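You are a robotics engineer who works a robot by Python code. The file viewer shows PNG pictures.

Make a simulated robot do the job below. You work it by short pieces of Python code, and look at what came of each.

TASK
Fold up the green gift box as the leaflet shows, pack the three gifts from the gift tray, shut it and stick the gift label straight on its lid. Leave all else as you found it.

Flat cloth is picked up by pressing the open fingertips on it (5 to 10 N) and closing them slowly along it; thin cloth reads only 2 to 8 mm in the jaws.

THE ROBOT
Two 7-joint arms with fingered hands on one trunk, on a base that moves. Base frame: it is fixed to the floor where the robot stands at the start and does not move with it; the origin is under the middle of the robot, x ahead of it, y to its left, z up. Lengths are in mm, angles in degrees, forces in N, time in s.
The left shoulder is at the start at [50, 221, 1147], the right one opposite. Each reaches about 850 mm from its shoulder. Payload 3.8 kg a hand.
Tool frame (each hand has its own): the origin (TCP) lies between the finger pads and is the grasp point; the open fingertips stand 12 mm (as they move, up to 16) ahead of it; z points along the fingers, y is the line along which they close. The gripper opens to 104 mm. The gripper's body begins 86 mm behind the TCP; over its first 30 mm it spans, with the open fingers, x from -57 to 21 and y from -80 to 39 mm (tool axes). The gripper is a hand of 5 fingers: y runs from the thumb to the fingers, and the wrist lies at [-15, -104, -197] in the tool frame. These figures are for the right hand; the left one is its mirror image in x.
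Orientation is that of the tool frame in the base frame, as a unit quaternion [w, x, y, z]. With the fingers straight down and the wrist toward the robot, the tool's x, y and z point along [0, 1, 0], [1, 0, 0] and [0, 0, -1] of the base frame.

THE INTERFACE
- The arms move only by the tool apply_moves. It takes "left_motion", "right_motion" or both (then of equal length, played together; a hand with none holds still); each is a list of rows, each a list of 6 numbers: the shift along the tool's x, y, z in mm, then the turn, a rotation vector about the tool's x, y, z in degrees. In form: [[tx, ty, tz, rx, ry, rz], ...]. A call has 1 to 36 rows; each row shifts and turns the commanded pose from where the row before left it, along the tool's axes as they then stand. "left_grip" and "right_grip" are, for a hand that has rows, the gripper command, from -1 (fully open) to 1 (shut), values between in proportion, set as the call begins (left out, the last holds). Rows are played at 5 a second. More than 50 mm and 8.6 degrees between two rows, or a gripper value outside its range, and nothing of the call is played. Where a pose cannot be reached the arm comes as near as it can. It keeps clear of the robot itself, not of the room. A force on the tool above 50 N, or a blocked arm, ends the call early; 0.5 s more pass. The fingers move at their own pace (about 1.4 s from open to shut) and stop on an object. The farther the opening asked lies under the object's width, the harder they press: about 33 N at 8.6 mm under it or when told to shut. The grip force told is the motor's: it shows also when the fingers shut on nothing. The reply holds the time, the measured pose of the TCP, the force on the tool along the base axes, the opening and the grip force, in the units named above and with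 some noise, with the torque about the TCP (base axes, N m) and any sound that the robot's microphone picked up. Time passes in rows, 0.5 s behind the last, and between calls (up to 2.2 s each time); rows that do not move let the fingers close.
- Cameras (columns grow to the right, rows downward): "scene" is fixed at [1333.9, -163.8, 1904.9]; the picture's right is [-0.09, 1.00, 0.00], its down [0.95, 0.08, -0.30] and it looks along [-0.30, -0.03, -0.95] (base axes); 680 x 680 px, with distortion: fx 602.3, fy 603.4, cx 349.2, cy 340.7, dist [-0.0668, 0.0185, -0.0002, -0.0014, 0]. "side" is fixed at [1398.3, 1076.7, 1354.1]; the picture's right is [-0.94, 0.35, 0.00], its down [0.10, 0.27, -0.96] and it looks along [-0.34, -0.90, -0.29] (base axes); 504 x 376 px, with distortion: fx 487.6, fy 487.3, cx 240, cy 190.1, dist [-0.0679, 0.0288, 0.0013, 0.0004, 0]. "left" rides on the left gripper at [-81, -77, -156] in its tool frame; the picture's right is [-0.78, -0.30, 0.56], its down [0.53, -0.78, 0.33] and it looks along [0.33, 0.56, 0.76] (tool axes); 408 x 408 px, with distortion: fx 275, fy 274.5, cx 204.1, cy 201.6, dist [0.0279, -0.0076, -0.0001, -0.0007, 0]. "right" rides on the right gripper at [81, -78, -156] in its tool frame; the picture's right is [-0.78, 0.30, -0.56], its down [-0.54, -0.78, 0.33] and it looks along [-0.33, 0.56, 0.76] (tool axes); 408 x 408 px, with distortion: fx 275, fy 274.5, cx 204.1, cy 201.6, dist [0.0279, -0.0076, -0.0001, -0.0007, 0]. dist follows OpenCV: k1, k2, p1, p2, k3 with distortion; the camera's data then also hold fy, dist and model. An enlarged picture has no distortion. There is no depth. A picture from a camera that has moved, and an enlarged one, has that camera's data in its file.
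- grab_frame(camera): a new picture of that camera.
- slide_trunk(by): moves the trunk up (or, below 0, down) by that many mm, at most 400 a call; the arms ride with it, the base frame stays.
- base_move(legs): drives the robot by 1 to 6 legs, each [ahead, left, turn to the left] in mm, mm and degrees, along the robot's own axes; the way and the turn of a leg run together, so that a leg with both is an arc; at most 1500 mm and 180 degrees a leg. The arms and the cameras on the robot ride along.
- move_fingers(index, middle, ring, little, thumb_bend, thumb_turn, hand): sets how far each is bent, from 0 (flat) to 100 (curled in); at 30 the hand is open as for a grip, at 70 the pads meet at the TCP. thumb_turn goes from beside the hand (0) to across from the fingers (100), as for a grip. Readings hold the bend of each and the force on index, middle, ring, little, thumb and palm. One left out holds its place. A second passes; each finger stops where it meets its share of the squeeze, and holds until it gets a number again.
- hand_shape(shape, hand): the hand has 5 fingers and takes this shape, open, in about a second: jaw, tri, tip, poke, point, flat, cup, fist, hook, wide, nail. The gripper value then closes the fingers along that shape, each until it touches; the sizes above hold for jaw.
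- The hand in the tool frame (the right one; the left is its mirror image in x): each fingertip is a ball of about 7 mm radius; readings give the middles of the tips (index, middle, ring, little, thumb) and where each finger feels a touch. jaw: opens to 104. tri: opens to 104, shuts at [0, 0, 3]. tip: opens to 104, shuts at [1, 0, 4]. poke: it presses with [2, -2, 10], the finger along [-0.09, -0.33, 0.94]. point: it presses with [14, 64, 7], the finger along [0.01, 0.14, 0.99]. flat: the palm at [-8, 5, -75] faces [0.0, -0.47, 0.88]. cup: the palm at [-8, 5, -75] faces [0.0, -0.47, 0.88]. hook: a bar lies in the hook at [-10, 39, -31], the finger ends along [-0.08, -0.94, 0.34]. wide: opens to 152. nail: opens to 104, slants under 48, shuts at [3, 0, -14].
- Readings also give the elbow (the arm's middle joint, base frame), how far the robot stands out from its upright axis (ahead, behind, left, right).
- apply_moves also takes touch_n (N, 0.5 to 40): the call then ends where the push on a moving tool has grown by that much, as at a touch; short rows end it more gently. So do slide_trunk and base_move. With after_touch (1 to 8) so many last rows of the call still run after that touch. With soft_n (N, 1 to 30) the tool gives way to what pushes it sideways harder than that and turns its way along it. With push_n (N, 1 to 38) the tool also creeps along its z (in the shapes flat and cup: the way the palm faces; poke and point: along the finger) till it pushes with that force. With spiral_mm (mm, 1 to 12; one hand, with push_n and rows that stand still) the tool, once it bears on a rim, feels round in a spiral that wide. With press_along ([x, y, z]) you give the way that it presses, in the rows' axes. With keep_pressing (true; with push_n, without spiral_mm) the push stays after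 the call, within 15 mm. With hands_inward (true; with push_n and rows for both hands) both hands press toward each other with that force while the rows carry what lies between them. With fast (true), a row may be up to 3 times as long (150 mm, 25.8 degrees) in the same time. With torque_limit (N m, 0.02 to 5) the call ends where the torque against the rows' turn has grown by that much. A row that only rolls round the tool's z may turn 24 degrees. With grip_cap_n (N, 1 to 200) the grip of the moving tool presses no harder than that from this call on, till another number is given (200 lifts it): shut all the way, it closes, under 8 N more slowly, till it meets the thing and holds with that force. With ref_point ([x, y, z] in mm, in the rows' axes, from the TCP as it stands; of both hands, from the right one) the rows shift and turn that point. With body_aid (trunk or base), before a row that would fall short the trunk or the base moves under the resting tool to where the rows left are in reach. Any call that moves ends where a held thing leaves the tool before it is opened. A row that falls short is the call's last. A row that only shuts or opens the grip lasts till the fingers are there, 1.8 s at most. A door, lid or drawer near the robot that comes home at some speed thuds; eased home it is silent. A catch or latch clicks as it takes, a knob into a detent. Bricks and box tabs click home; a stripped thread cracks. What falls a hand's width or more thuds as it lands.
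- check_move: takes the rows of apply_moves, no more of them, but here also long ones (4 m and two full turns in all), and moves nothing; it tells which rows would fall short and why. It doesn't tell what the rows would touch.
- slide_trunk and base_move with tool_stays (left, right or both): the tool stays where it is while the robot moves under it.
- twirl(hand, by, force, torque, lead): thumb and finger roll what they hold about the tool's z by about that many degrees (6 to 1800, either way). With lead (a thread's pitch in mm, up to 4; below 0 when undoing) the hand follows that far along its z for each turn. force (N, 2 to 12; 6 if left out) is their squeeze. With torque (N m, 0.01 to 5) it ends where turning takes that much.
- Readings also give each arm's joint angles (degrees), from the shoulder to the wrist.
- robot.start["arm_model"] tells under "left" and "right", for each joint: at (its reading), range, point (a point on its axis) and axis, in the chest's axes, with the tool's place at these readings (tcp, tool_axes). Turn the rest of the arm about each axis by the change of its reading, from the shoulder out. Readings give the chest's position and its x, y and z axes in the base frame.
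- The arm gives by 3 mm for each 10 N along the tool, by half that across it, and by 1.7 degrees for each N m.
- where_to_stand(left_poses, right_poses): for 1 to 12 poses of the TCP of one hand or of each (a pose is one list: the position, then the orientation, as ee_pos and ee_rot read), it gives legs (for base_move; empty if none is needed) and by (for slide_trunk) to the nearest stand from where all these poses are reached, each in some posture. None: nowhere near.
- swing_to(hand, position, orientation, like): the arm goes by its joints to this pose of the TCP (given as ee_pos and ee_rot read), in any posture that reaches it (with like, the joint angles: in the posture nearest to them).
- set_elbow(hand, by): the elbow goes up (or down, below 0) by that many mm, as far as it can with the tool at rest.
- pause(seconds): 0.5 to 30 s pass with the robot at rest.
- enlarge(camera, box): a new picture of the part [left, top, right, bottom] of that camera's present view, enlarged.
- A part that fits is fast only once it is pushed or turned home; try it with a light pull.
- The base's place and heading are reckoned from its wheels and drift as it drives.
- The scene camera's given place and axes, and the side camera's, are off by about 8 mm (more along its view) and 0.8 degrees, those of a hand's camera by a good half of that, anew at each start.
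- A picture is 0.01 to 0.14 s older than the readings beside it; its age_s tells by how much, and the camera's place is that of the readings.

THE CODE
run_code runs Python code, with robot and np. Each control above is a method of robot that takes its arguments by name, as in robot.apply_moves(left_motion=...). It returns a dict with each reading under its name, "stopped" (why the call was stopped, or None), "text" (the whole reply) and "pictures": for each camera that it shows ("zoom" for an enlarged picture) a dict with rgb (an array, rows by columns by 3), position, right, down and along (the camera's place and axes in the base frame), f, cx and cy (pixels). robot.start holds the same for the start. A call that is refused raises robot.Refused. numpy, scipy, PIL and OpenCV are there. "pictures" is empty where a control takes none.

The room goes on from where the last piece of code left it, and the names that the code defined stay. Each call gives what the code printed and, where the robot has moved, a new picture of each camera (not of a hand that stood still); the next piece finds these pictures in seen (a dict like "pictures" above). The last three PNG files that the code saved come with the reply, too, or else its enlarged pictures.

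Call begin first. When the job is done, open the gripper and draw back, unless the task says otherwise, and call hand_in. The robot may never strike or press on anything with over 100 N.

Request:
begin()

```text
The code runs in /workdir/runs/start0.
time: 0.0
left_ee_pos: [497.1, 229.3, 997.5]
left_ee_rot: [0.0, 0.707, 0.707, 0.0]
left_ft_force: [-0.4, 0.4, -0.7]
left_wrist_torque: [0.03, 0.02, 0.0]
left_opening: 103.7
left_finger_force: 0.1
left_shape: jaw
left_bend: [30.0, 30.0, 30.0, 30.0, 30.0, 97.0]
left_finger forces: [0.0, 0.0, 0.0, 0.0, 0.0, 0.0]
left_fingertips: [[-5.9, 57.8, 3.6], [11.6, 59.2, 4.2], [27.0, 59.5, 0.3], [42.5, 57.4, -19.0], [0.1, -58.9, 1.1]]
left_joint angles: [40.2, 30.0, -9.2, 123.7, 30.6, -110.1, 24.7]
left_elbow: [212.7, 362.3, 947.1]
right_ee_pos: [401.8, -548.2, 998.3]
right_ee_rot: [-0.001, 0.707, 0.707, 0.0]
right_ft_force: [0.3, -0.5, 0.8]
right_wrist_torque: [0.0, 0.01, 0.03]
right_opening: 103.6
right_finger_force: 0.0
right_shape: jaw
right_bend: [30.0, 30.0, 30.0, 30.0, 30.0, 97.0]
right_finger forces: [0.0, 0.0, 0.0, 0.0, 0.0, 0.0]
right_fingertips: [[5.4, 57.6, 2.2], [-10.4, 59.5, 4.5], [-28.6, 59.1, 0.0], [-43.5, 56.9, -18.9], [0.0, -58.5, 2.2]]
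right_joint angles: [-1.0, 56.0, 48.1, 105.1, 67.2, -92.9, -10.7]
right_elbow: [47.3, -475.4, 1000.1]
trunk travel left (down, up): [-225.0, 231.0]
robot x, y, heading: [2.5, 0.5, 0.1]
stands out: [573.0, 316.0, 435.0, 611.0]
chest position: [11.4, -0.4, 1151.9]
chest axes: [[0.99, 0.0, -0.141], [0.0, 1.0, 0.0001], [0.141, -0.0001, 0.99]]
at 0 s; pictures: scene, right, left, side
```

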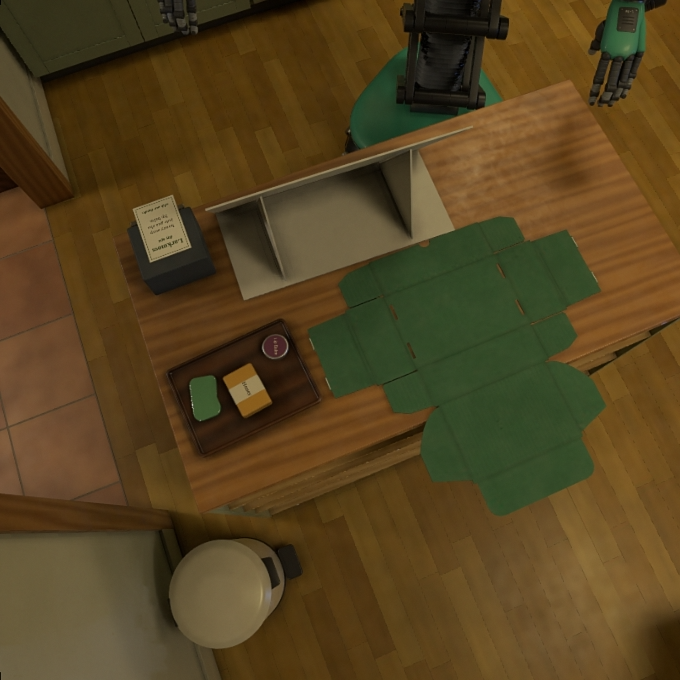

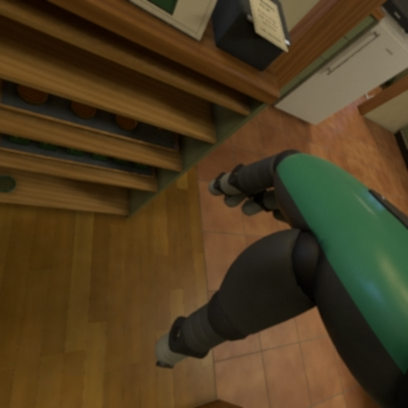

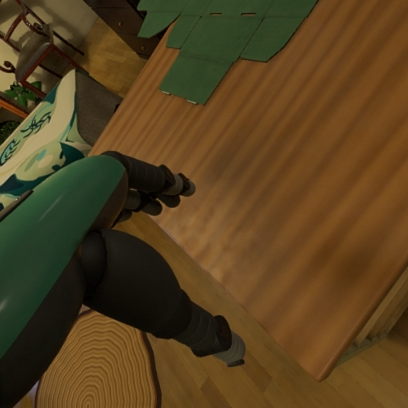

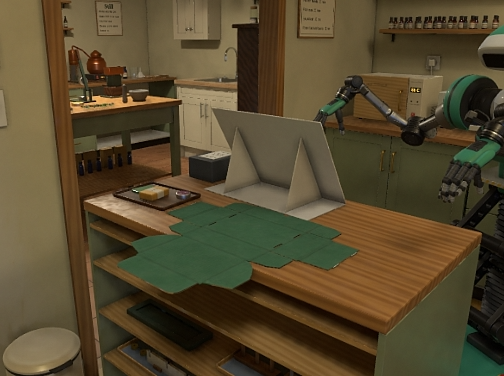

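```python
import json
print(robot.start.keys())
print(robot.start["arm_model"])
for k,v in robot.start["pictures"].items():
    print(k,{a:(b if a!='rgb' else b.shape) for a,b in v.items()})
r=robot.enlarge(camera="scene",box=[290,190,630,530])
print(r["text"])
r=robot.enlarge(camera="scene",box=[110,170,340,470])
r=robot.enlarge(camera="side",box=[90,90,390,320])
```

```text
dict_keys(['stopped', 'text', 'time', 'left_ee_pos', 'left_ee_rot', 'left_ft_force', 'left_wrist_torque', 'left_opening', 'left_finger_force', 'left_shape', 'left_bend', 'left_finger forces', 'left_fingertips', 'left_joint angles', 'left_elbow', 'right_ee_pos', 'right_ee_rot', 'right_ft_force', 'right_wrist_torque', 'right_opening', 'right_finger_force', 'right_shape', 'right_bend', 'right_finger forces', 'right_fingertips', 'right_joint angles', 'right_elbow', 'trunk travel left (down, up)', 'robot x, y, heading', 'stands out', 'chest position', 'chest axes', 'pictures', 'arm_model'])
{'left': {'at': [40.24, 29.99, -9.23, 123.72, 30.6, -110.07, 24.73], 'range': [[-66.0, 170.0], [-23.0, 147.0], [-147.0, 147.0], [2.0, 144.0], [-164.0, 164.0], [-115.0, 115.0], [-172.0, 172.0]], 'point': [[39.7, 152.2, 0.2], [39.7, 221.2, 0.2], [88.8, 265.0, -57.7], [227.0, 363.0, -175.8], [291.6, 331.8, -93.7], [371.7, 244.2, 95.1], [410.7, 244.2, 56.3]], 'axis': [[0.0, -1.0, 0.0001], [0.7632, 0.0, 0.6462], [-0.5596, -0.4999, 0.661], [0.1965, -0.8549, -0.4802], [-0.359, 0.393, -0.8466], [-0.2953, -0.9083, -0.2964], [-0.7085, 0.0, 0.7057]], 'slides': [False, False, False, False, False, False, False], 'tcp': [502.9, 229.2, -85.4], 'tool_axes': [[0.0, 1.0, 0.0], [0.99, 0.0, 0.1411], [0.1411, 0.0, -0.99]]}, 'right': {'at': [-0.98, 56.01, 48.08, 105.11, 67.15, -92.85, -10.72], 'range': [[-66.0, 170.0], [-23.0, 147.0], [-147.0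, 147.0], [2.0, 144.0], [-164.0, 164.0], [-115.0, 115.0], [-172.0, 172.0]], 'point': [[39.7, -152.0, 0.2], [39.7, -221.0, 0.2], [38.9, -293.7, -48.7], [57.1, -475.4, -145.1], [131.0, -521.8, -79.7], [277.6, -563.2, 83.2], [316.6, -563.1, 44.4]], 'axis': [[0.0, -1.0, 0.0001], [-0.9999, 0.0, 0.0168], [-0.0094, -0.8291, -0.559], [-0.7346, -0.3735, 0.5664], [0.6574, -0.1855, 0.7304], [-0.1307, -0.9826, -0.1319], [0.7085, 0.0006, -0.7057]], 'slides': [False, False, False, False, False, False, False], 'tcp': [408.8, -548.1, -97.4], 'tool_axes': [[-0.0006, 1.0, 0.0002], [0.99, 0.0006, 0.1411], [0.1411, 0.0003, -0.99]]}}
scene {'position': array([1333.9, -163.8, 1904.9]), 'right': array([-0.0872,  0.9962,  0.    ]), 'down': array([ 0.9503,  0.0832, -0.3001]), 'along': array([-0.299 , -0.0262, -0.9539]), 'f': 602.3, 'cx': 349.2, 'cy': 340.7, 'fy': 603.4, 'dist': array([-0.0668,  0.0185, -0.0002, -0.0014,  0.    ]), 'model': 'radial', 'age_s': 0.113, 'rgb': (680, 680, 3)}
right {'position': array([ 322.3, -466.7, 1153.5]), 'right': array([ 0.2978, -0.7767,  0.5551]), 'down': array([-0.7763, -0.5354, -0.3327]), 'along': array([ 0.5557, -0.3319, -0.7623]), 'f': 275.0, 'cx': 204.1, 'cy': 201.6, 'fy': 274.5, 'dist': array([ 0.0279, -0.0076, -0.0001, -0.0007,  0.    ]), 'model': 'radial', 'age_s': 0.115, 'rgb': (408, 408, 3)}
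left {'position': array([ 418.4,  147.3, 1152.8]), 'right': array([-0.2964, -0.7756, -0.5573]), 'down': array([-0.7764,  0.5355, -0.3324]), 'along': array([ 0.5563,  0.3342, -0.7609]), 'f': 275.0, 'cx': 204.1, 'cy': 201.6, 'fy': 274.5, 'dist': array([ 0.0279, -0.0076, -0.0001, -0.0007,  0.    ]), 'model': 'radial', 'age_s': 0.109, 'rgb': (408, 408, 3)}
side {'position': array([1398.3, 1076.7, 1354.1]), 'right': array([-0.9364,  0.3509,  0.    ]), 'down': array([ 0.1019,  0.2718, -0.9569]), 'along': array([-0.3358, -0.8961, -0.2903]), 'f': 487.6, 'cx': 240.0, 'cy': 190.1, 'fy': 487.3, 'dist': array([-0.0679,  0.0288,  0.0013,  0.0004,  0.    ]), 'model': 'radial', 'age_s': 0.098, 'rgb': (376, 504, 3)}
1.96 times; it has an f, cx and cy of its own
at 0 s; pictures: 002_zoom.png, 003_zoom.png, 004_zoom.png
```

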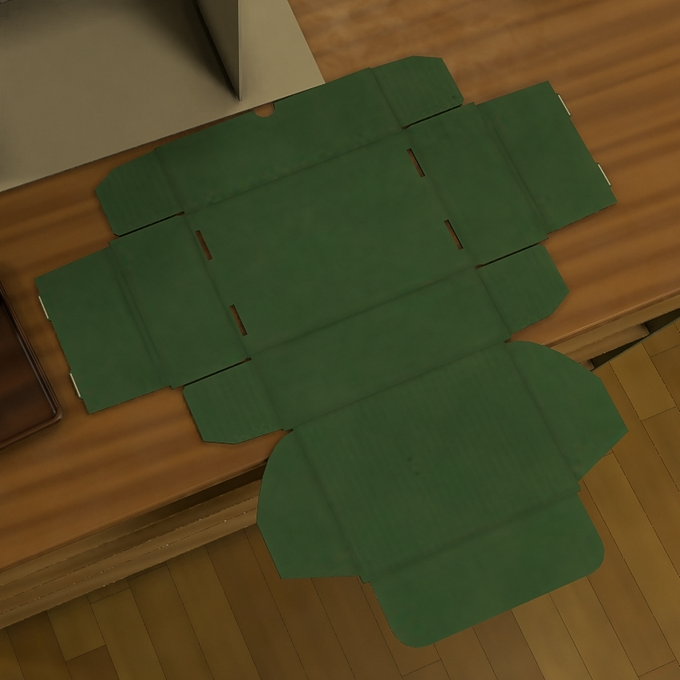

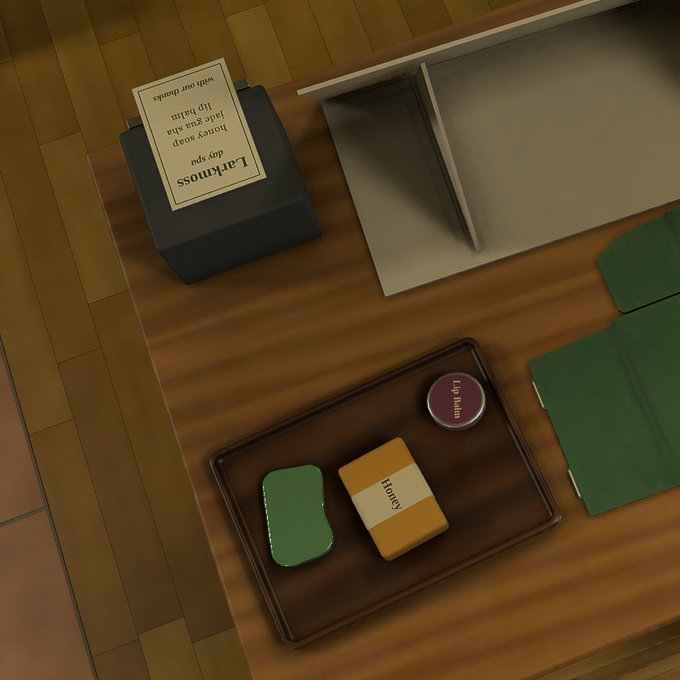

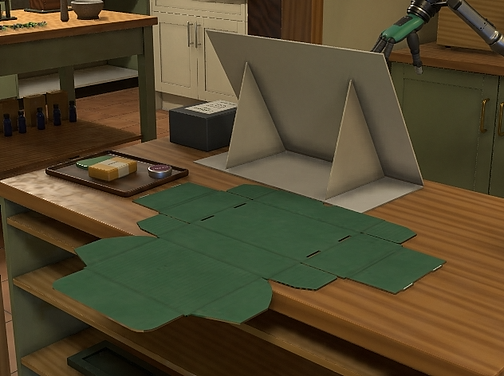

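```python
import cv2
from scipy.spatial.transform import Rotation as Rot
from PIL import Image
np.set_printoptions(precision=1,suppress=True,linewidth=160)
def ray(cam,u,v):
    fx=cam['f'];fy=cam.get('fy',fx)
    if cam.get('dist') is not None and np.any(cam['dist']):
        K=np.array([[fx,0,cam['cx']],[0,fy,cam['cy']],[0,0,1.]])
        p=cv2.undistortPoints(np.array([[[u,v]]],float),K,np.array(cam['dist'],float))[0,0]
    else: p=np.array([(u-cam['cx'])/fx,(v-cam['cy'])/fy])
    d=p[0]*np.array(cam['right'])+p[1]*np.array(cam['down'])+np.array(cam['along'])
    return np.array(cam['position'],float),d/np.linalg.norm(d)
def proj(cam,P):
    P=np.atleast_2d(np.array(P,float))-np.array(cam['position'])
    X=np.c_[P@cam['right'],P@cam['down'],P@cam['along']]
    fx=cam['f'];fy=cam.get('fy',fx)
    K=np.array([[fx,0,cam['cx']],[0,fy,cam['cy']],[0,0,1.]])
    d=np.array(cam['dist'],float) if cam.get('dist') is not None else np.zeros(5)
    return cv2.projectPoints(X,np.zeros(3),np.zeros(3),K,d)[0][:,0]
def onz(cam,u,v,z):
    o,d=ray(cam,u,v);return o+d*(z-o[2])/d[2]
def tri(*obs):
    A=np.zeros((3,3));b=np.zeros(3);rs=[]
    for cam,u,v in obs:
        o,d=ray(cam,u,v);M=np.eye(3)-np.outer(d,d);A+=M;b+=M@o;rs.append((o,M))
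    p=np.linalg.solve(A,b)
    return p,[round(float(np.linalg.norm(M@(p-o))),1) for o,M in rs]
S0=robot.start['pictures']
sc,sd=S0['scene'],S0['side']
z1=robot.enlarge(camera="scene",box=[290,190,630,530])['pictures']['zoom']
z3=robot.enlarge(camera="side",box=[90,90,390,320])['pictures']['zoom']
print({a:(b if a!='rgb' else b.shape) for a,b in z1.items()})
print('blank corner',tri((z1,617,204),(z3,396,294)))
print('blank corner',tri((z1,548,81),(z3,446,260)))
print('table corner',tri((sc,572,80),(sd,481,233)))
print('table corner',tri((sc,201,514),(sd,84,201)))
print('board top R',tri((sc,206,209),(sd,212,108)))
print('board top L',tri((sc,472,127),(sd,321,122)))
print('base',tri((sc,454,232),(sd,307,220)))
print('base',tri((sc,244,299),(sd,205,188)))
```

```text
{'position': array([1333.9, -163.8, 1904.9]), 'right': array([-0.1,  1. ,  0. ]), 'down': array([ 1. ,  0.1, -0.3]), 'along': array([-0.3, -0. , -1. ]), 'f': 1181.0, 'cx': 116.6, 'cy': 300.8, 'age_s': 0.113, 'rgb': (680, 680, 3)}
blank corner (array([886.1, 259.3, 890.3]), [3.8, 3.8])
blank corner (array([767.4, 196.6, 894.9]), [4.1, 4.1])
table corner (array([414.1, 220.4, 894. ]), [3.9, 3.9])
table corner (array([1341.6, -406.4,  893.1]), [9.7, 9.7])
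board top R (array([ 932.4, -401.8, 1159. ]), [6.7, 6.7])
board top L (array([ 755.6,  -32.4, 1157.5]), [1.8, 1.8])
base (array([792.5, -15.8, 896.5]), [3.3, 3.3])
base (array([ 965.2, -386.2,  902. ]), [6.6, 6.6])
at 0 s; pictures: 005_zoom.png, 006_zoom.png
```

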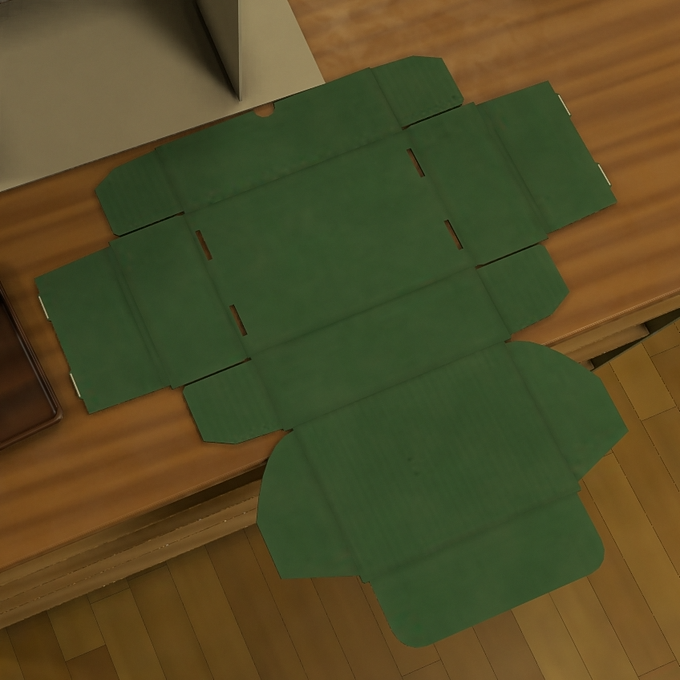

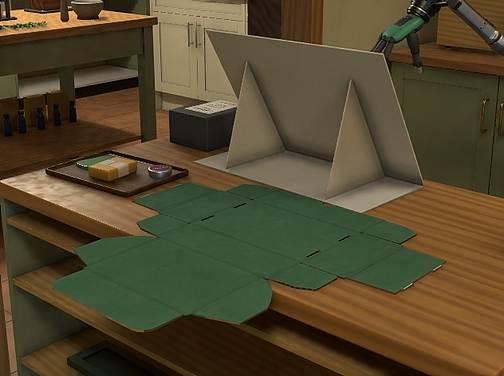

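```python
ZT=893
pts={'floor fl(robot left,near)':(403,129),'floor fr':(184,213),'floor br':(249,359),'floor bl':(476,267),
'front top L':(369,68),'front top R':(157,147),'back top L':(509,341),'back top R':(293,430),'lid end L':(578,483),'lid end R':(361,575),
'tuck end':(420,647),'tuck end2':(596,574),'sideL fold1':(472,103),'sideL fold2':(548,234),'sideL end':(548,81),'sideL end2':(617,204),
'sideR end':(36,281),'sideR end2':(89,414),'lidwingL':(628,432),'lidwingR':(258,521),'earFL':(463,103),'earBL':(570,289)}
W={k:onz(z1,*v,ZT+2) for k,v in pts.items()}
a=W['floor fl(robot left,near)']-W['floor fr']+W['floor bl']-W['floor br']
ang=np.degrees(np.arctan2(a[1],a[0]))-90
print('angle',ang)
C=(W['floor fl(robot left,near)']+W['floor fr']+W['floor bl']+W['floor br'])/4
print(C)
R=Rot.from_euler('z',ang,degrees=True).as_matrix()
for k,v in W.items(): print(k,v,R.T@(v-C))
for k,v in {'t1':(572,80),'t2':(117,240),'t3':(201,514),'t4':(679,317),'t5':(679,238),'base1':(454,232),'base2':(244,299),'base3':(217,214),'tray1':(283,319),'tray2':(320,402),'tray3':(203,456),'tray4':(167,371),'disp1':(155,294),'disp2':(215,274)}.items():
    p=onz(sc,*v,ZT);print(k,p,R.T@(p-C))
for p in ([932.4,-401.8,1159.],[755.6,-32.4,1157.5],[0,0,0]): print(R.T@(np.array(p)-C))
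for k,v in {'bin':(220,592)}.items():
    p=onz(sc,*v,400);print(k,p,R.T@(p-C))
for k,v in {'door1':(73,199),'door2':(130,510),'cab':(45,78),'cab2':(250,15),'wall':(220,678),'wall2':(180,545)}.items():
    p=onz(sc,*v,0);print(k,p,R.T@(p-C))
Image.fromarray(sd['rgb']).resize((1512,1128),Image.LANCZOS).save('side.png')
```

```text
angle 27.331955808897035
[942.7  -4.1 895. ]
floor fl(robot left,near) [825.3  61.7 895. ] [-74.1 112.4   0. ]
floor fr [ 927.8 -137.3  895. ] [ -74.4 -111.4    0. ]
floor br [1060.8  -70.4  895. ] [  74.4 -113.1    0. ]
floor bl [957.1 129.5 895. ] [ 74.1 112.1  -0. ]
front top L [763.9  28.4 895. ] [-143.9  111.     0. ]
front top R [ 863.9 -167.1  895. ] [-144.9 -108.6    0. ]
back top L [1024.2  158.4  895. ] [147. 107.   0.]
back top R [1121.  -29.  895.] [ 146.9 -103.9    0. ]
lid end L [1145.6  215.7  895. ] [281.1 102.1   0. ]
lid end R [1238.8   32.8  895. ] [ 279.9 -103.1    0. ]
tuck end [1292.4   82.5  895. ] [350.4 -83.6   0. ]
tuck end2 [1220.8  228.4  895. ] [353.8  78.9   0. ]
sideL fold1 [792.5 126.4 895. ] [-73.5 184.9   0. ]
sideL fold2 [919.3 195.1 895. ] [ 70.7 187.7   0. ]
sideL end [762.9 198.5 895. ] [-66.7 262.6   0. ]
sideL end2 [884.2 259.  895. ] [ 68.8 260.6   0. ]
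sideR end [1005.  -265.5  895. ] [ -64.7 -260.8    0. ]
sideR end2 [1122.3 -206.5  895. ] [  66.6 -262.2    0. ]
lidwingL [1097.4  260.1  895. ] [258.7 163.7   0. ]
lidwingR [1201.6  -55.2  895. ] [ 206.5 -164.3    0. ]
earFL [793.3 117.9 895. ] [-76.8 177.    0. ]
earBL [970.7 213.7 895. ] [124.8 180.6   0. ]
t1 [408.2 223.1 893. ] [-370.6  447.3   -2. ]
t2 [ 857.5 -643.3  893. ] [-369.2 -528.7   -2. ]
t3 [1332. -406.  893.] [ 161.2 -535.8   -2. ]
t4 [919.4 403.4 893. ] [166.3 372.8  -2. ]
t5 [757.9 417.2 893. ] [ 29.3 459.2  -2. ]
base1 [787.  -14.2 893. ] [-143.    62.5   -2. ]
base2 [ 954.9 -387.4  893. ] [-165.2 -346.1   -2. ]
base3 [ 788.1 -463.2  893. ] [-348.2 -336.8   -2. ]
tray1 [ 986.7 -312.7  893. ] [-102.6 -294.3   -2. ]
tray2 [1130.2 -231.7  893. ] [  62.  -288.3   -2. ]
tray3 [1238.8 -417.1  893. ] [  73.3 -502.9   -2. ]
tray4 [1099.5 -503.   893. ] [ -89.8 -515.2   -2. ]
disp1 [ 959.  -550.7  893. ] [-236.5 -493.    -2. ]
disp2 [ 910.8 -447.5  893. ] [-231.9 -379.2   -2. ]
[-191.8 -348.5  264. ]
[-179.2   60.8  262.5]
[-835.6  436.5 -895. ]
bin [1502.7 -452.6  400. ] [ 291.5 -655.6 -495. ]
door1 [  286.7 -1264.1     0. ] [-1161.3  -818.2  -895. ]
door2 [1339.8 -841.     0. ] [ -31.6 -925.8 -895. ]
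cab [ -242.2 -1509.2     0. ] [-1743.7  -793.   -895. ]
cab2 [-616.1 -740.6    0. ] [-1723.     61.4  -895. ]
wall [1779.6 -496.6    0. ] [ 517.3 -821.8 -895. ]
wall2 [1426.6 -669.7    0. ] [ 124.2 -813.4 -895. ]
at 0 s; pictures: side.png
```

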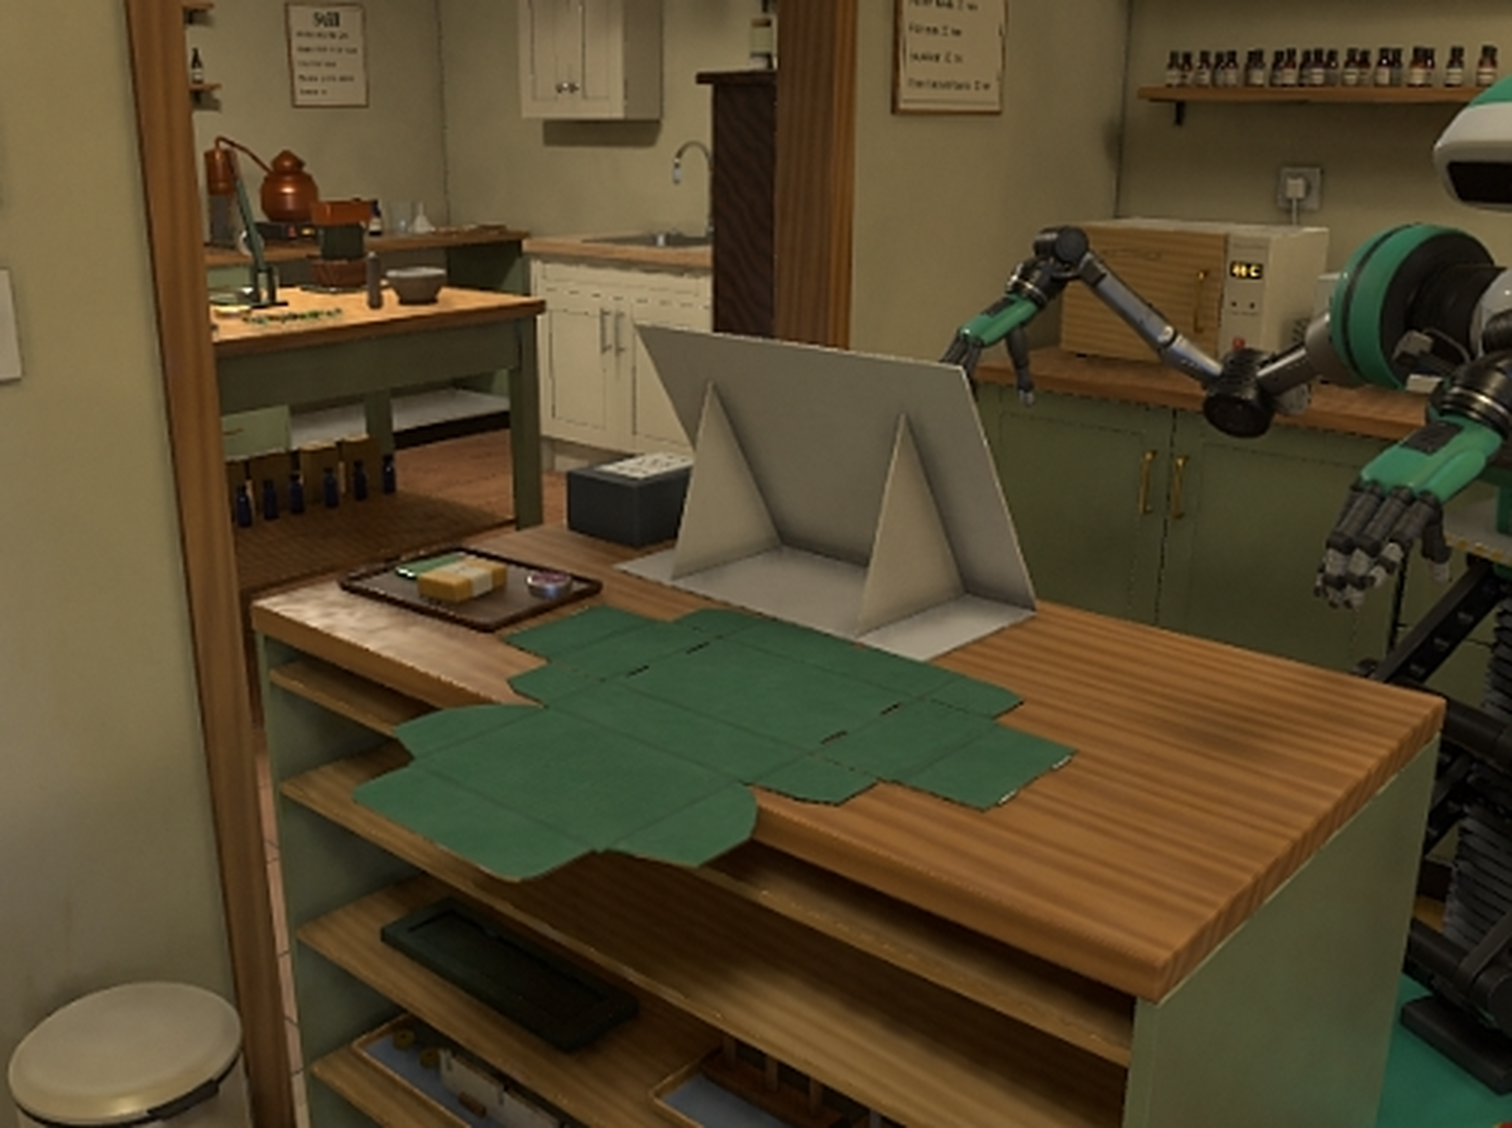

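```python
ST=dict(robot.start)
def upd(r):
    for k,v in r.items():
        if k not in('pictures',): ST[k]=v
    return r
def q2R(q): return Rot.from_quat([q[1],q[2],q[3],q[0]]).as_matrix()
def R2q(M):
    q=Rot.from_matrix(M).as_quat();return [float(q[3]),float(q[0]),float(q[1]),float(q[2])]
def pose(h): return np.array(ST[h+'_ee_pos'],float),q2R(ST[h+'_ee_rot'])
def rows_between(p0,R0,p1,R1,step=30,astep=7,n=None):
    rv=Rot.from_matrix(R0.T@R1).as_rotvec(degrees=True)
    if n is None: n=max(1,int(np.ceil(np.linalg.norm(p1-p0)/step)),int(np.ceil(np.linalg.norm(rv)/astep)))
    rows=[];Rc=R0
    for i in range(n):
        rows.append([float(x) for x in np.r_[Rc.T@(p1-p0)/n,rv/n]])
        Rc=Rc@Rot.from_rotvec(rv/n,degrees=True).as_matrix()
    return rows
CAMP={'left':np.array([-81,-77,-156.]),'right':np.array([81,-78,-156.])}
def camR(h):
    c=S0[h];Rt=q2R(robot.start[h+'_ee_rot'])
    return Rt.T@np.c_[c['right'],c['down'],c['along']]
CAMR={h:camR(h) for h in('left','right')}
def look_pose(h,cpos,target,roll=0,pix=(204,201)):
    al=np.array(target,float)-cpos;al/=np.linalg.norm(al)
    ri=np.cross(al,[0,0,1.]);ri/=np.linalg.norm(ri);dn=np.cross(al,ri)
    Rc=np.c_[ri,dn,al]@Rot.from_euler('z',roll,degrees=True).as_matrix()
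    v=np.array([(pix[0]-204)/275,(pix[1]-201)/275,1]);v/=np.linalg.norm(v)
    Rc=Rc@Rot.align_vectors([[0,0,1]],[v])[0].as_matrix()
    Rt=Rot.from_matrix(Rc@CAMR[h].T).as_matrix()
    return np.array(cpos)-Rt@CAMP[h],Rt
p0,R0=pose('right')
for roll in (-60,-30,0,30,60):
    p1,R1=look_pose('right',np.array([370,-440,1270.]),[772,-246,1025],roll,(150,130))
    print(roll,p1,np.round(R1.T,2).tolist(),np.degrees(Rot.from_matrix(R0.T@R1).magnitude()))
    print(robot.check_move(right_motion=rows_between(p0,R0,p1,R1))['text'][:400])
```

```text
-60 [ 538.2 -454.7 1177.9] [[-0.61, 0.72, -0.34], [0.67, 0.69, 0.27], [0.43, -0.07, -0.9]] 49.87337944053089
every row is in reach
right fingertips at the last pose, as now bent (base frame): [[575.0, -410.0, 1189.0], [586.0, -422.0, 1194.0], [595.0, -434.0, 1203.0], [594.0, -445.0, 1225.0], [499.0, -495.0, 1160.0]]
-30 [ 512.7 -448.1 1141.3] [[-0.42, 0.9, 0.11], [0.87, 0.37, 0.33], [0.26, 0.23, -0.94]] 31.485336909548725
every row is in reach
right fingertips at the last pose, as now bent (base frame): [[561.0, -421.0, 1158.0], [570.0, -435.0, 1156.0], [576.0, -451.0, 1158.0], [575.0, -470.0, 1174.0], [462.0, -469.0, 1120.0]]
0 [ 485.3 -421.8 1117.1] [[-0.13, 0.84, 0.53], [0.97, 0.01, 0.23], [0.18, 0.55, -0.82]] 35.41803910346342
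every row is in reach
right fingertips at the last pose, as now bent (base frame): [[542.0, -414.0, 1131.0], [545.0, -428.0, 1122.0], [547.0, -444.0, 1116.0], [543.0, -467.0, 1123.0], [428.0, -421.0, 1102.0]]
30 [ 463.2 -382.9 1111.8] [[0.18, 0.55, 0.82], [0.96, -0.28, -0.03], [0.21, 0.79, -0.58]] 57.239429546200405
every row is in reach
right fingertips at the last pose, as now bent (base frame): [[521.0, -393.0, 1113.0], [519.0, -402.0, 1099.0], [515.0, -415.0, 1087.0], [506.0, -437.0, 1086.0], [407.0, -365.0, 1112.0]]
60 [ 452.5 -341.7 1126.7] [[0.44, 0.1, 0.89], [0.83, -0.43, -0.36], [0.34, 0.9, -0.28]] 83.99038726130743
every row is in reach
right fingertips at the last pose, as now bent (base frame): [[504.0, -363.0, 1110.0], [498.0, -364.0, 1094.0], [489.0, -370.0, 1080.0], [474.0, -387.0, 1073.0], [404.0, -314.0, 1147.0]]
at 0 s; pictures: scene, side
```

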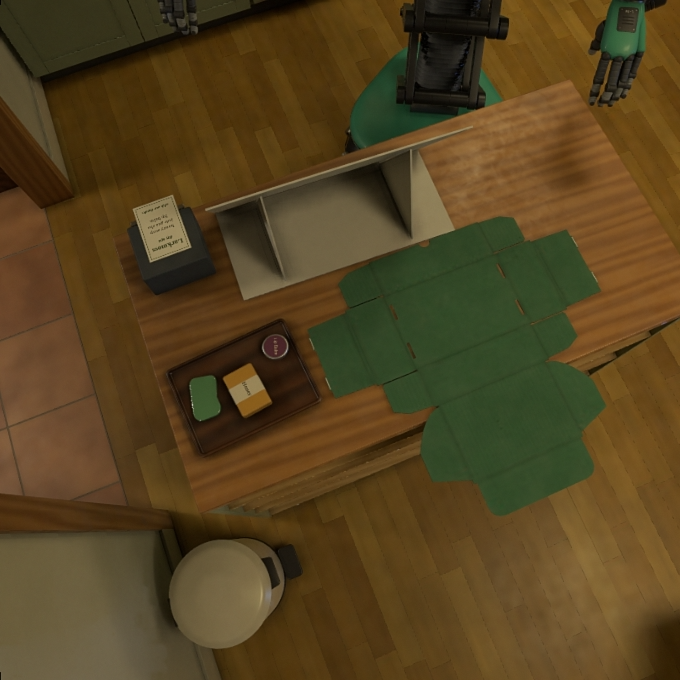

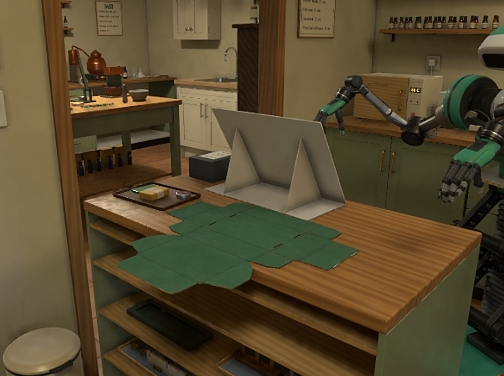

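```python
def brief(r,hs=('left','right')):
    print('t',r.get('time'),'stopped:',r.get('stopped'))
    for h in hs:
        if h+'_ee_pos' in r: print(' ',h,r[h+'_ee_pos'],'F',r[h+'_ft_force'],'open',r[h+'_opening'],'ff',r[h+'_finger forces'])
def go(h,p1,R1=None,step=30,astep=7,quiet=False,**kw):
    p0,R0=pose(h)
    if R1 is None:R1=R0
    rows=rows_between(p0,R0,np.array(p1,float),R1,step,astep)
    for i in range(0,len(rows),36):
        r=upd(robot.apply_moves(**{h+'_motion':rows[i:i+36]},**kw))
        if r['stopped']:break
    if not quiet: brief(r,(h,))
    return r
p1,R1=look_pose('right',np.array([370,-440,1270.]),[772,-246,1025],0,(150,130))
r=go('right',p1,R1)
print(r['text'])
z=robot.enlarge(camera='right',box=[20,10,280,250])
```

```text
t 2.0 stopped: None
  right [484.3, -421.5, 1118.1] F [-1.2, 0.6, -0.2] open 103.5 ff [0.0, 0.0, 0.1, 0.0, 0.1, 0.0]
time: 2.0
left_ee_pos: [497.3, 229.2, 997.2]
left_ee_rot: [0.0, 0.707, 0.707, 0.0]
left_ft_force: [0.6, -0.3, -0.2]
left_wrist_torque: [-0.03, 0.0, 0.0]
left_opening: 103.7
left_finger_force: 0.1
left_shape: jaw
left_bend: [30.0, 30.0, 30.0, 30.0, 30.0, 97.0]
left_finger forces: [0.0, 0.1, 0.1, 0.1, 0.0, 0.0]
left_fingertips: [[-5.9, 57.8, 3.6], [11.6, 59.2, 4.2], [27.0, 59.5, 0.3], [42.5, 57.4, -19.0], [0.1, -58.9, 1.1]]
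left_joint angles: [40.2, 30.0, -9.3, 123.7, 30.6, -110.0, 24.7]
left_elbow: [212.7, 362.3, 947.1]
right_ee_pos: [484.3, -421.5, 1118.1]
right_ee_rot: [-0.123, 0.646, 0.701, 0.277]
right_ft_force: [-1.2, 0.6, -0.2]
right_wrist_torque: [0.04, -0.03, -0.01]
right_opening: 103.5
right_finger_force: 0.1
right_shape: jaw
right_bend: [30.0, 30.0, 30.0, 30.0, 30.0, 97.0]
right_finger forces: [0.0, 0.0, 0.1, 0.0, 0.1, 0.0]
right_fingertips: [[5.4, 57.6, 2.2], [-10.4, 59.5, 4.5], [-28.6, 59.1, 0.0], [-43.5, 56.9, -18.9], [0.0, -58.5, 2.2]]
right_joint angles: [23.6, 60.6, 28.8, 98.7, 91.8, -83.7, 11.1]
right_elbow: [110.5, -481.2, 1028.1]
right joints allow a turn about the tool's z of: [160.0, -80.0]
trunk travel left (down, up): [-225.0, 231.0]
robot x, y, heading: [2.5, 0.5, 0.1]
stands out: [573.0, 316.0, 435.0, 597.0]
chest position: [11.3, -0.5, 1151.9]
chest axes: [[0.99, 0.0, -0.141], [0.0, 1.0, 0.0002], [0.141, -0.0002, 0.99]]
at 2 s; pictures: scene, right, side, 014_zoom.png
```

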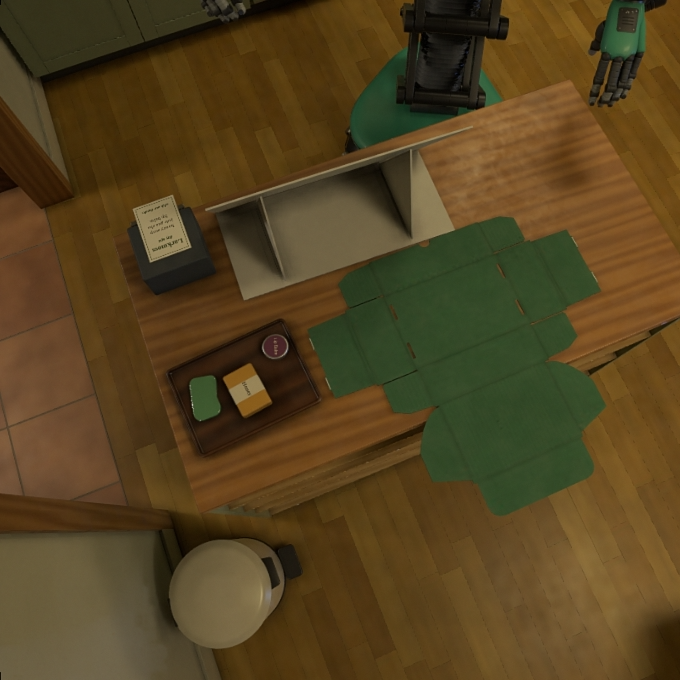

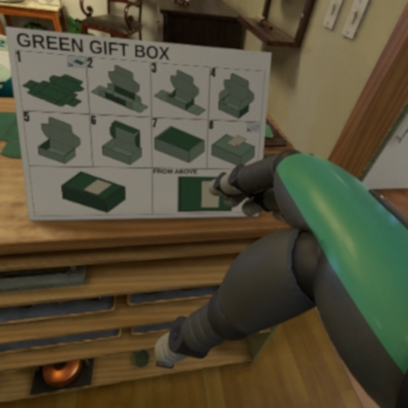

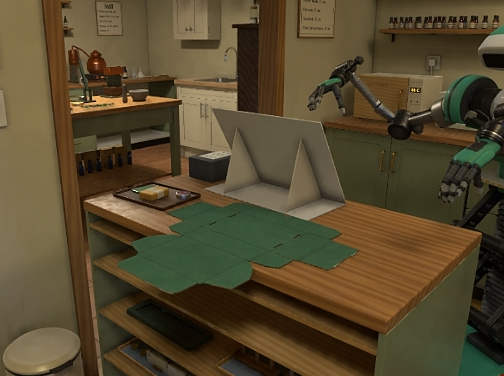

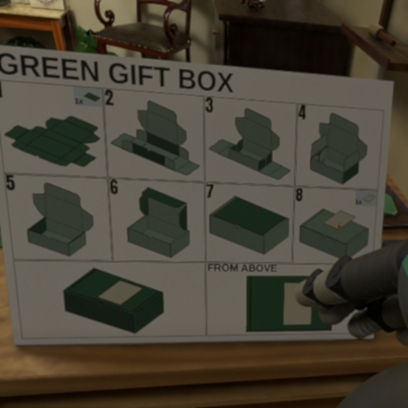

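```python
p1,R1=look_pose('right',np.array([420,-420,1240.]),[772,-246,1025],0,(175,95))
r=go('right',p1,R1)
im=robot.grab_frame(camera='right')['pictures']['right']
def montage(ims,cols,name,scale=1):
    h=max(i.shape[0] for i in ims);w=max(i.shape[1] for i in ims)
    rows=(len(ims)+cols-1)//cols
    M=np.zeros((rows*h,cols*w,3),np.uint8)
    for k,i in enumerate(ims): M[(k//cols)*h:(k//cols)*h+i.shape[0],(k%cols)*w:(k%cols)*w+i.shape[1]]=i
    I=Image.fromarray(M)
    if scale!=1:I=I.resize((int(I.width*scale),int(I.height*scale)),Image.LANCZOS)
    I.save(name)
Image.fromarray(im['rgb']).resize((1224,1224),Image.LANCZOS).save('a.png')
```

```text
t 2.9 stopped: None
  right [512.1, -393.0, 1071.9] F [0.2, -0.5, 0.4] open 103.5 ff [0.0, 0.0, 0.0, 0.0, 0.1, 0.0]
at 3 s; pictures: scene, right, side, a.png
```

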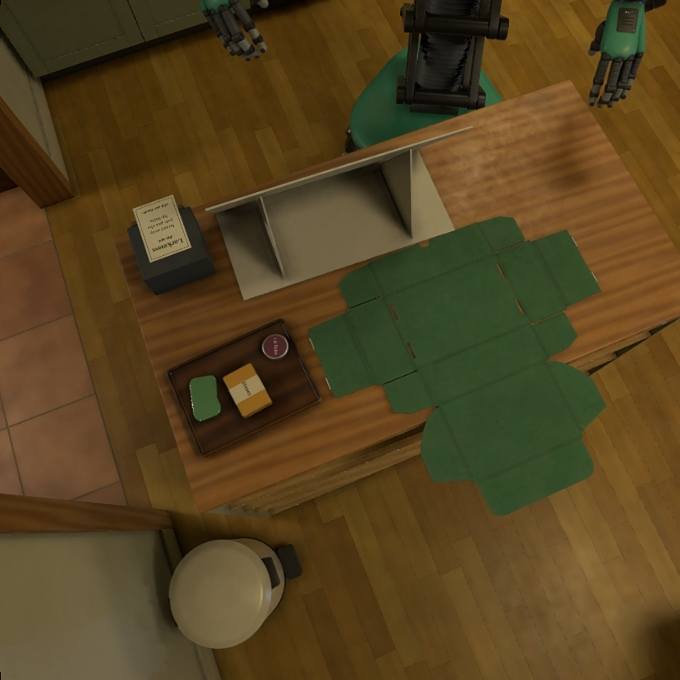

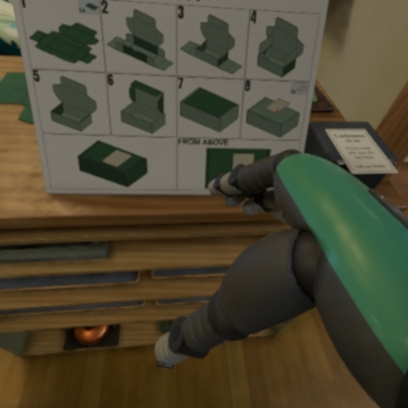

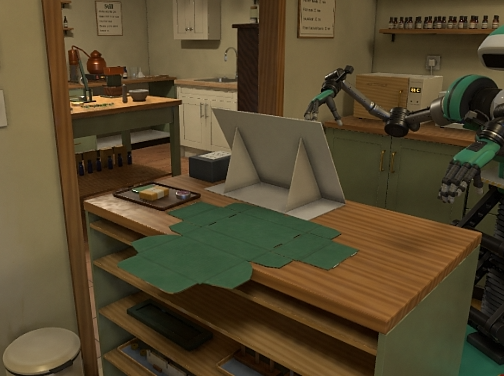

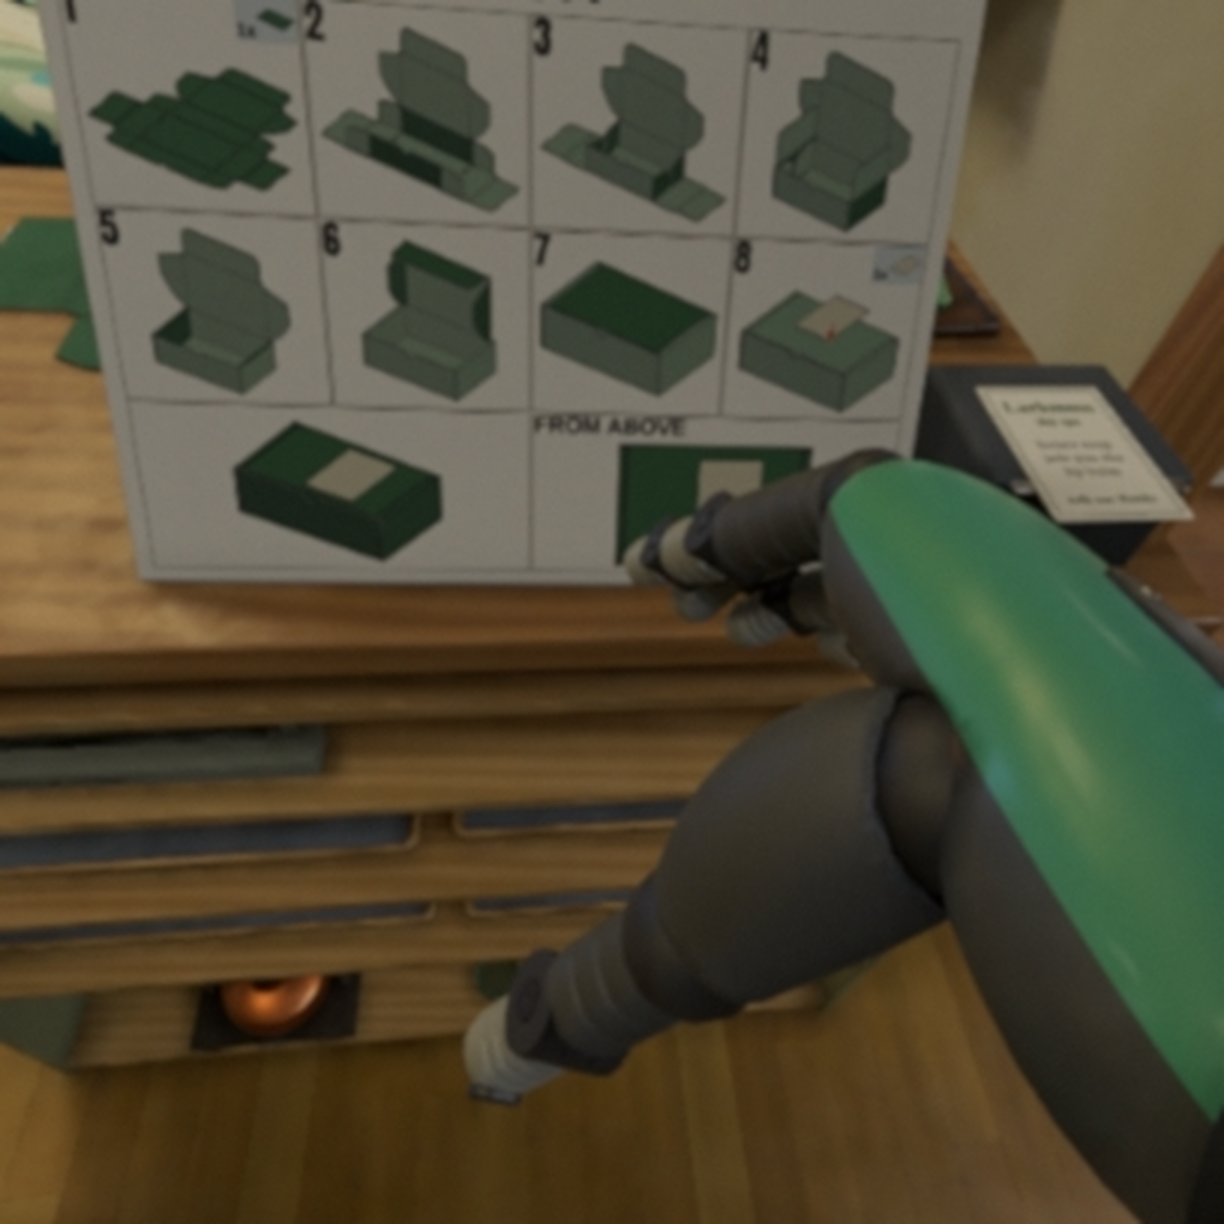

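```python
boxes=[[20,0,105,78],[98,0,180,80],[172,0,250,80],[243,5,323,85],[28,62,112,142],[103,66,181,144],[170,70,248,145],[238,72,315,147],[65,125,165,200]]
ims=[robot.enlarge(camera='right',box=b)['pictures']['zoom']['rgb'] for b in boxes]
montage([np.clip(i.astype(float)*1.5,0,255).astype(np.uint8) for i in ims],3,'a.png')
p1,R1=look_pose('right',np.array([470,-470,1190.]),[790,-360,945],0,(130,110))
r=go('right',p1,R1)
z=robot.enlarge(camera='right',box=[40,30,220,190])['pictures']['zoom']
Image.fromarray(z['rgb']).resize((816,816),Image.LANCZOS).save('b.png')
```

```text
t 4.3 stopped: None
  right [562.2, -485.8, 1022.9] F [-0.1, -1.0, 0.1] open 103.5 ff [0.1, 0.0, 0.0, 0.0, 0.0, 0.0]
at 4 s; pictures: scene, right, side, a.png, b.png
```

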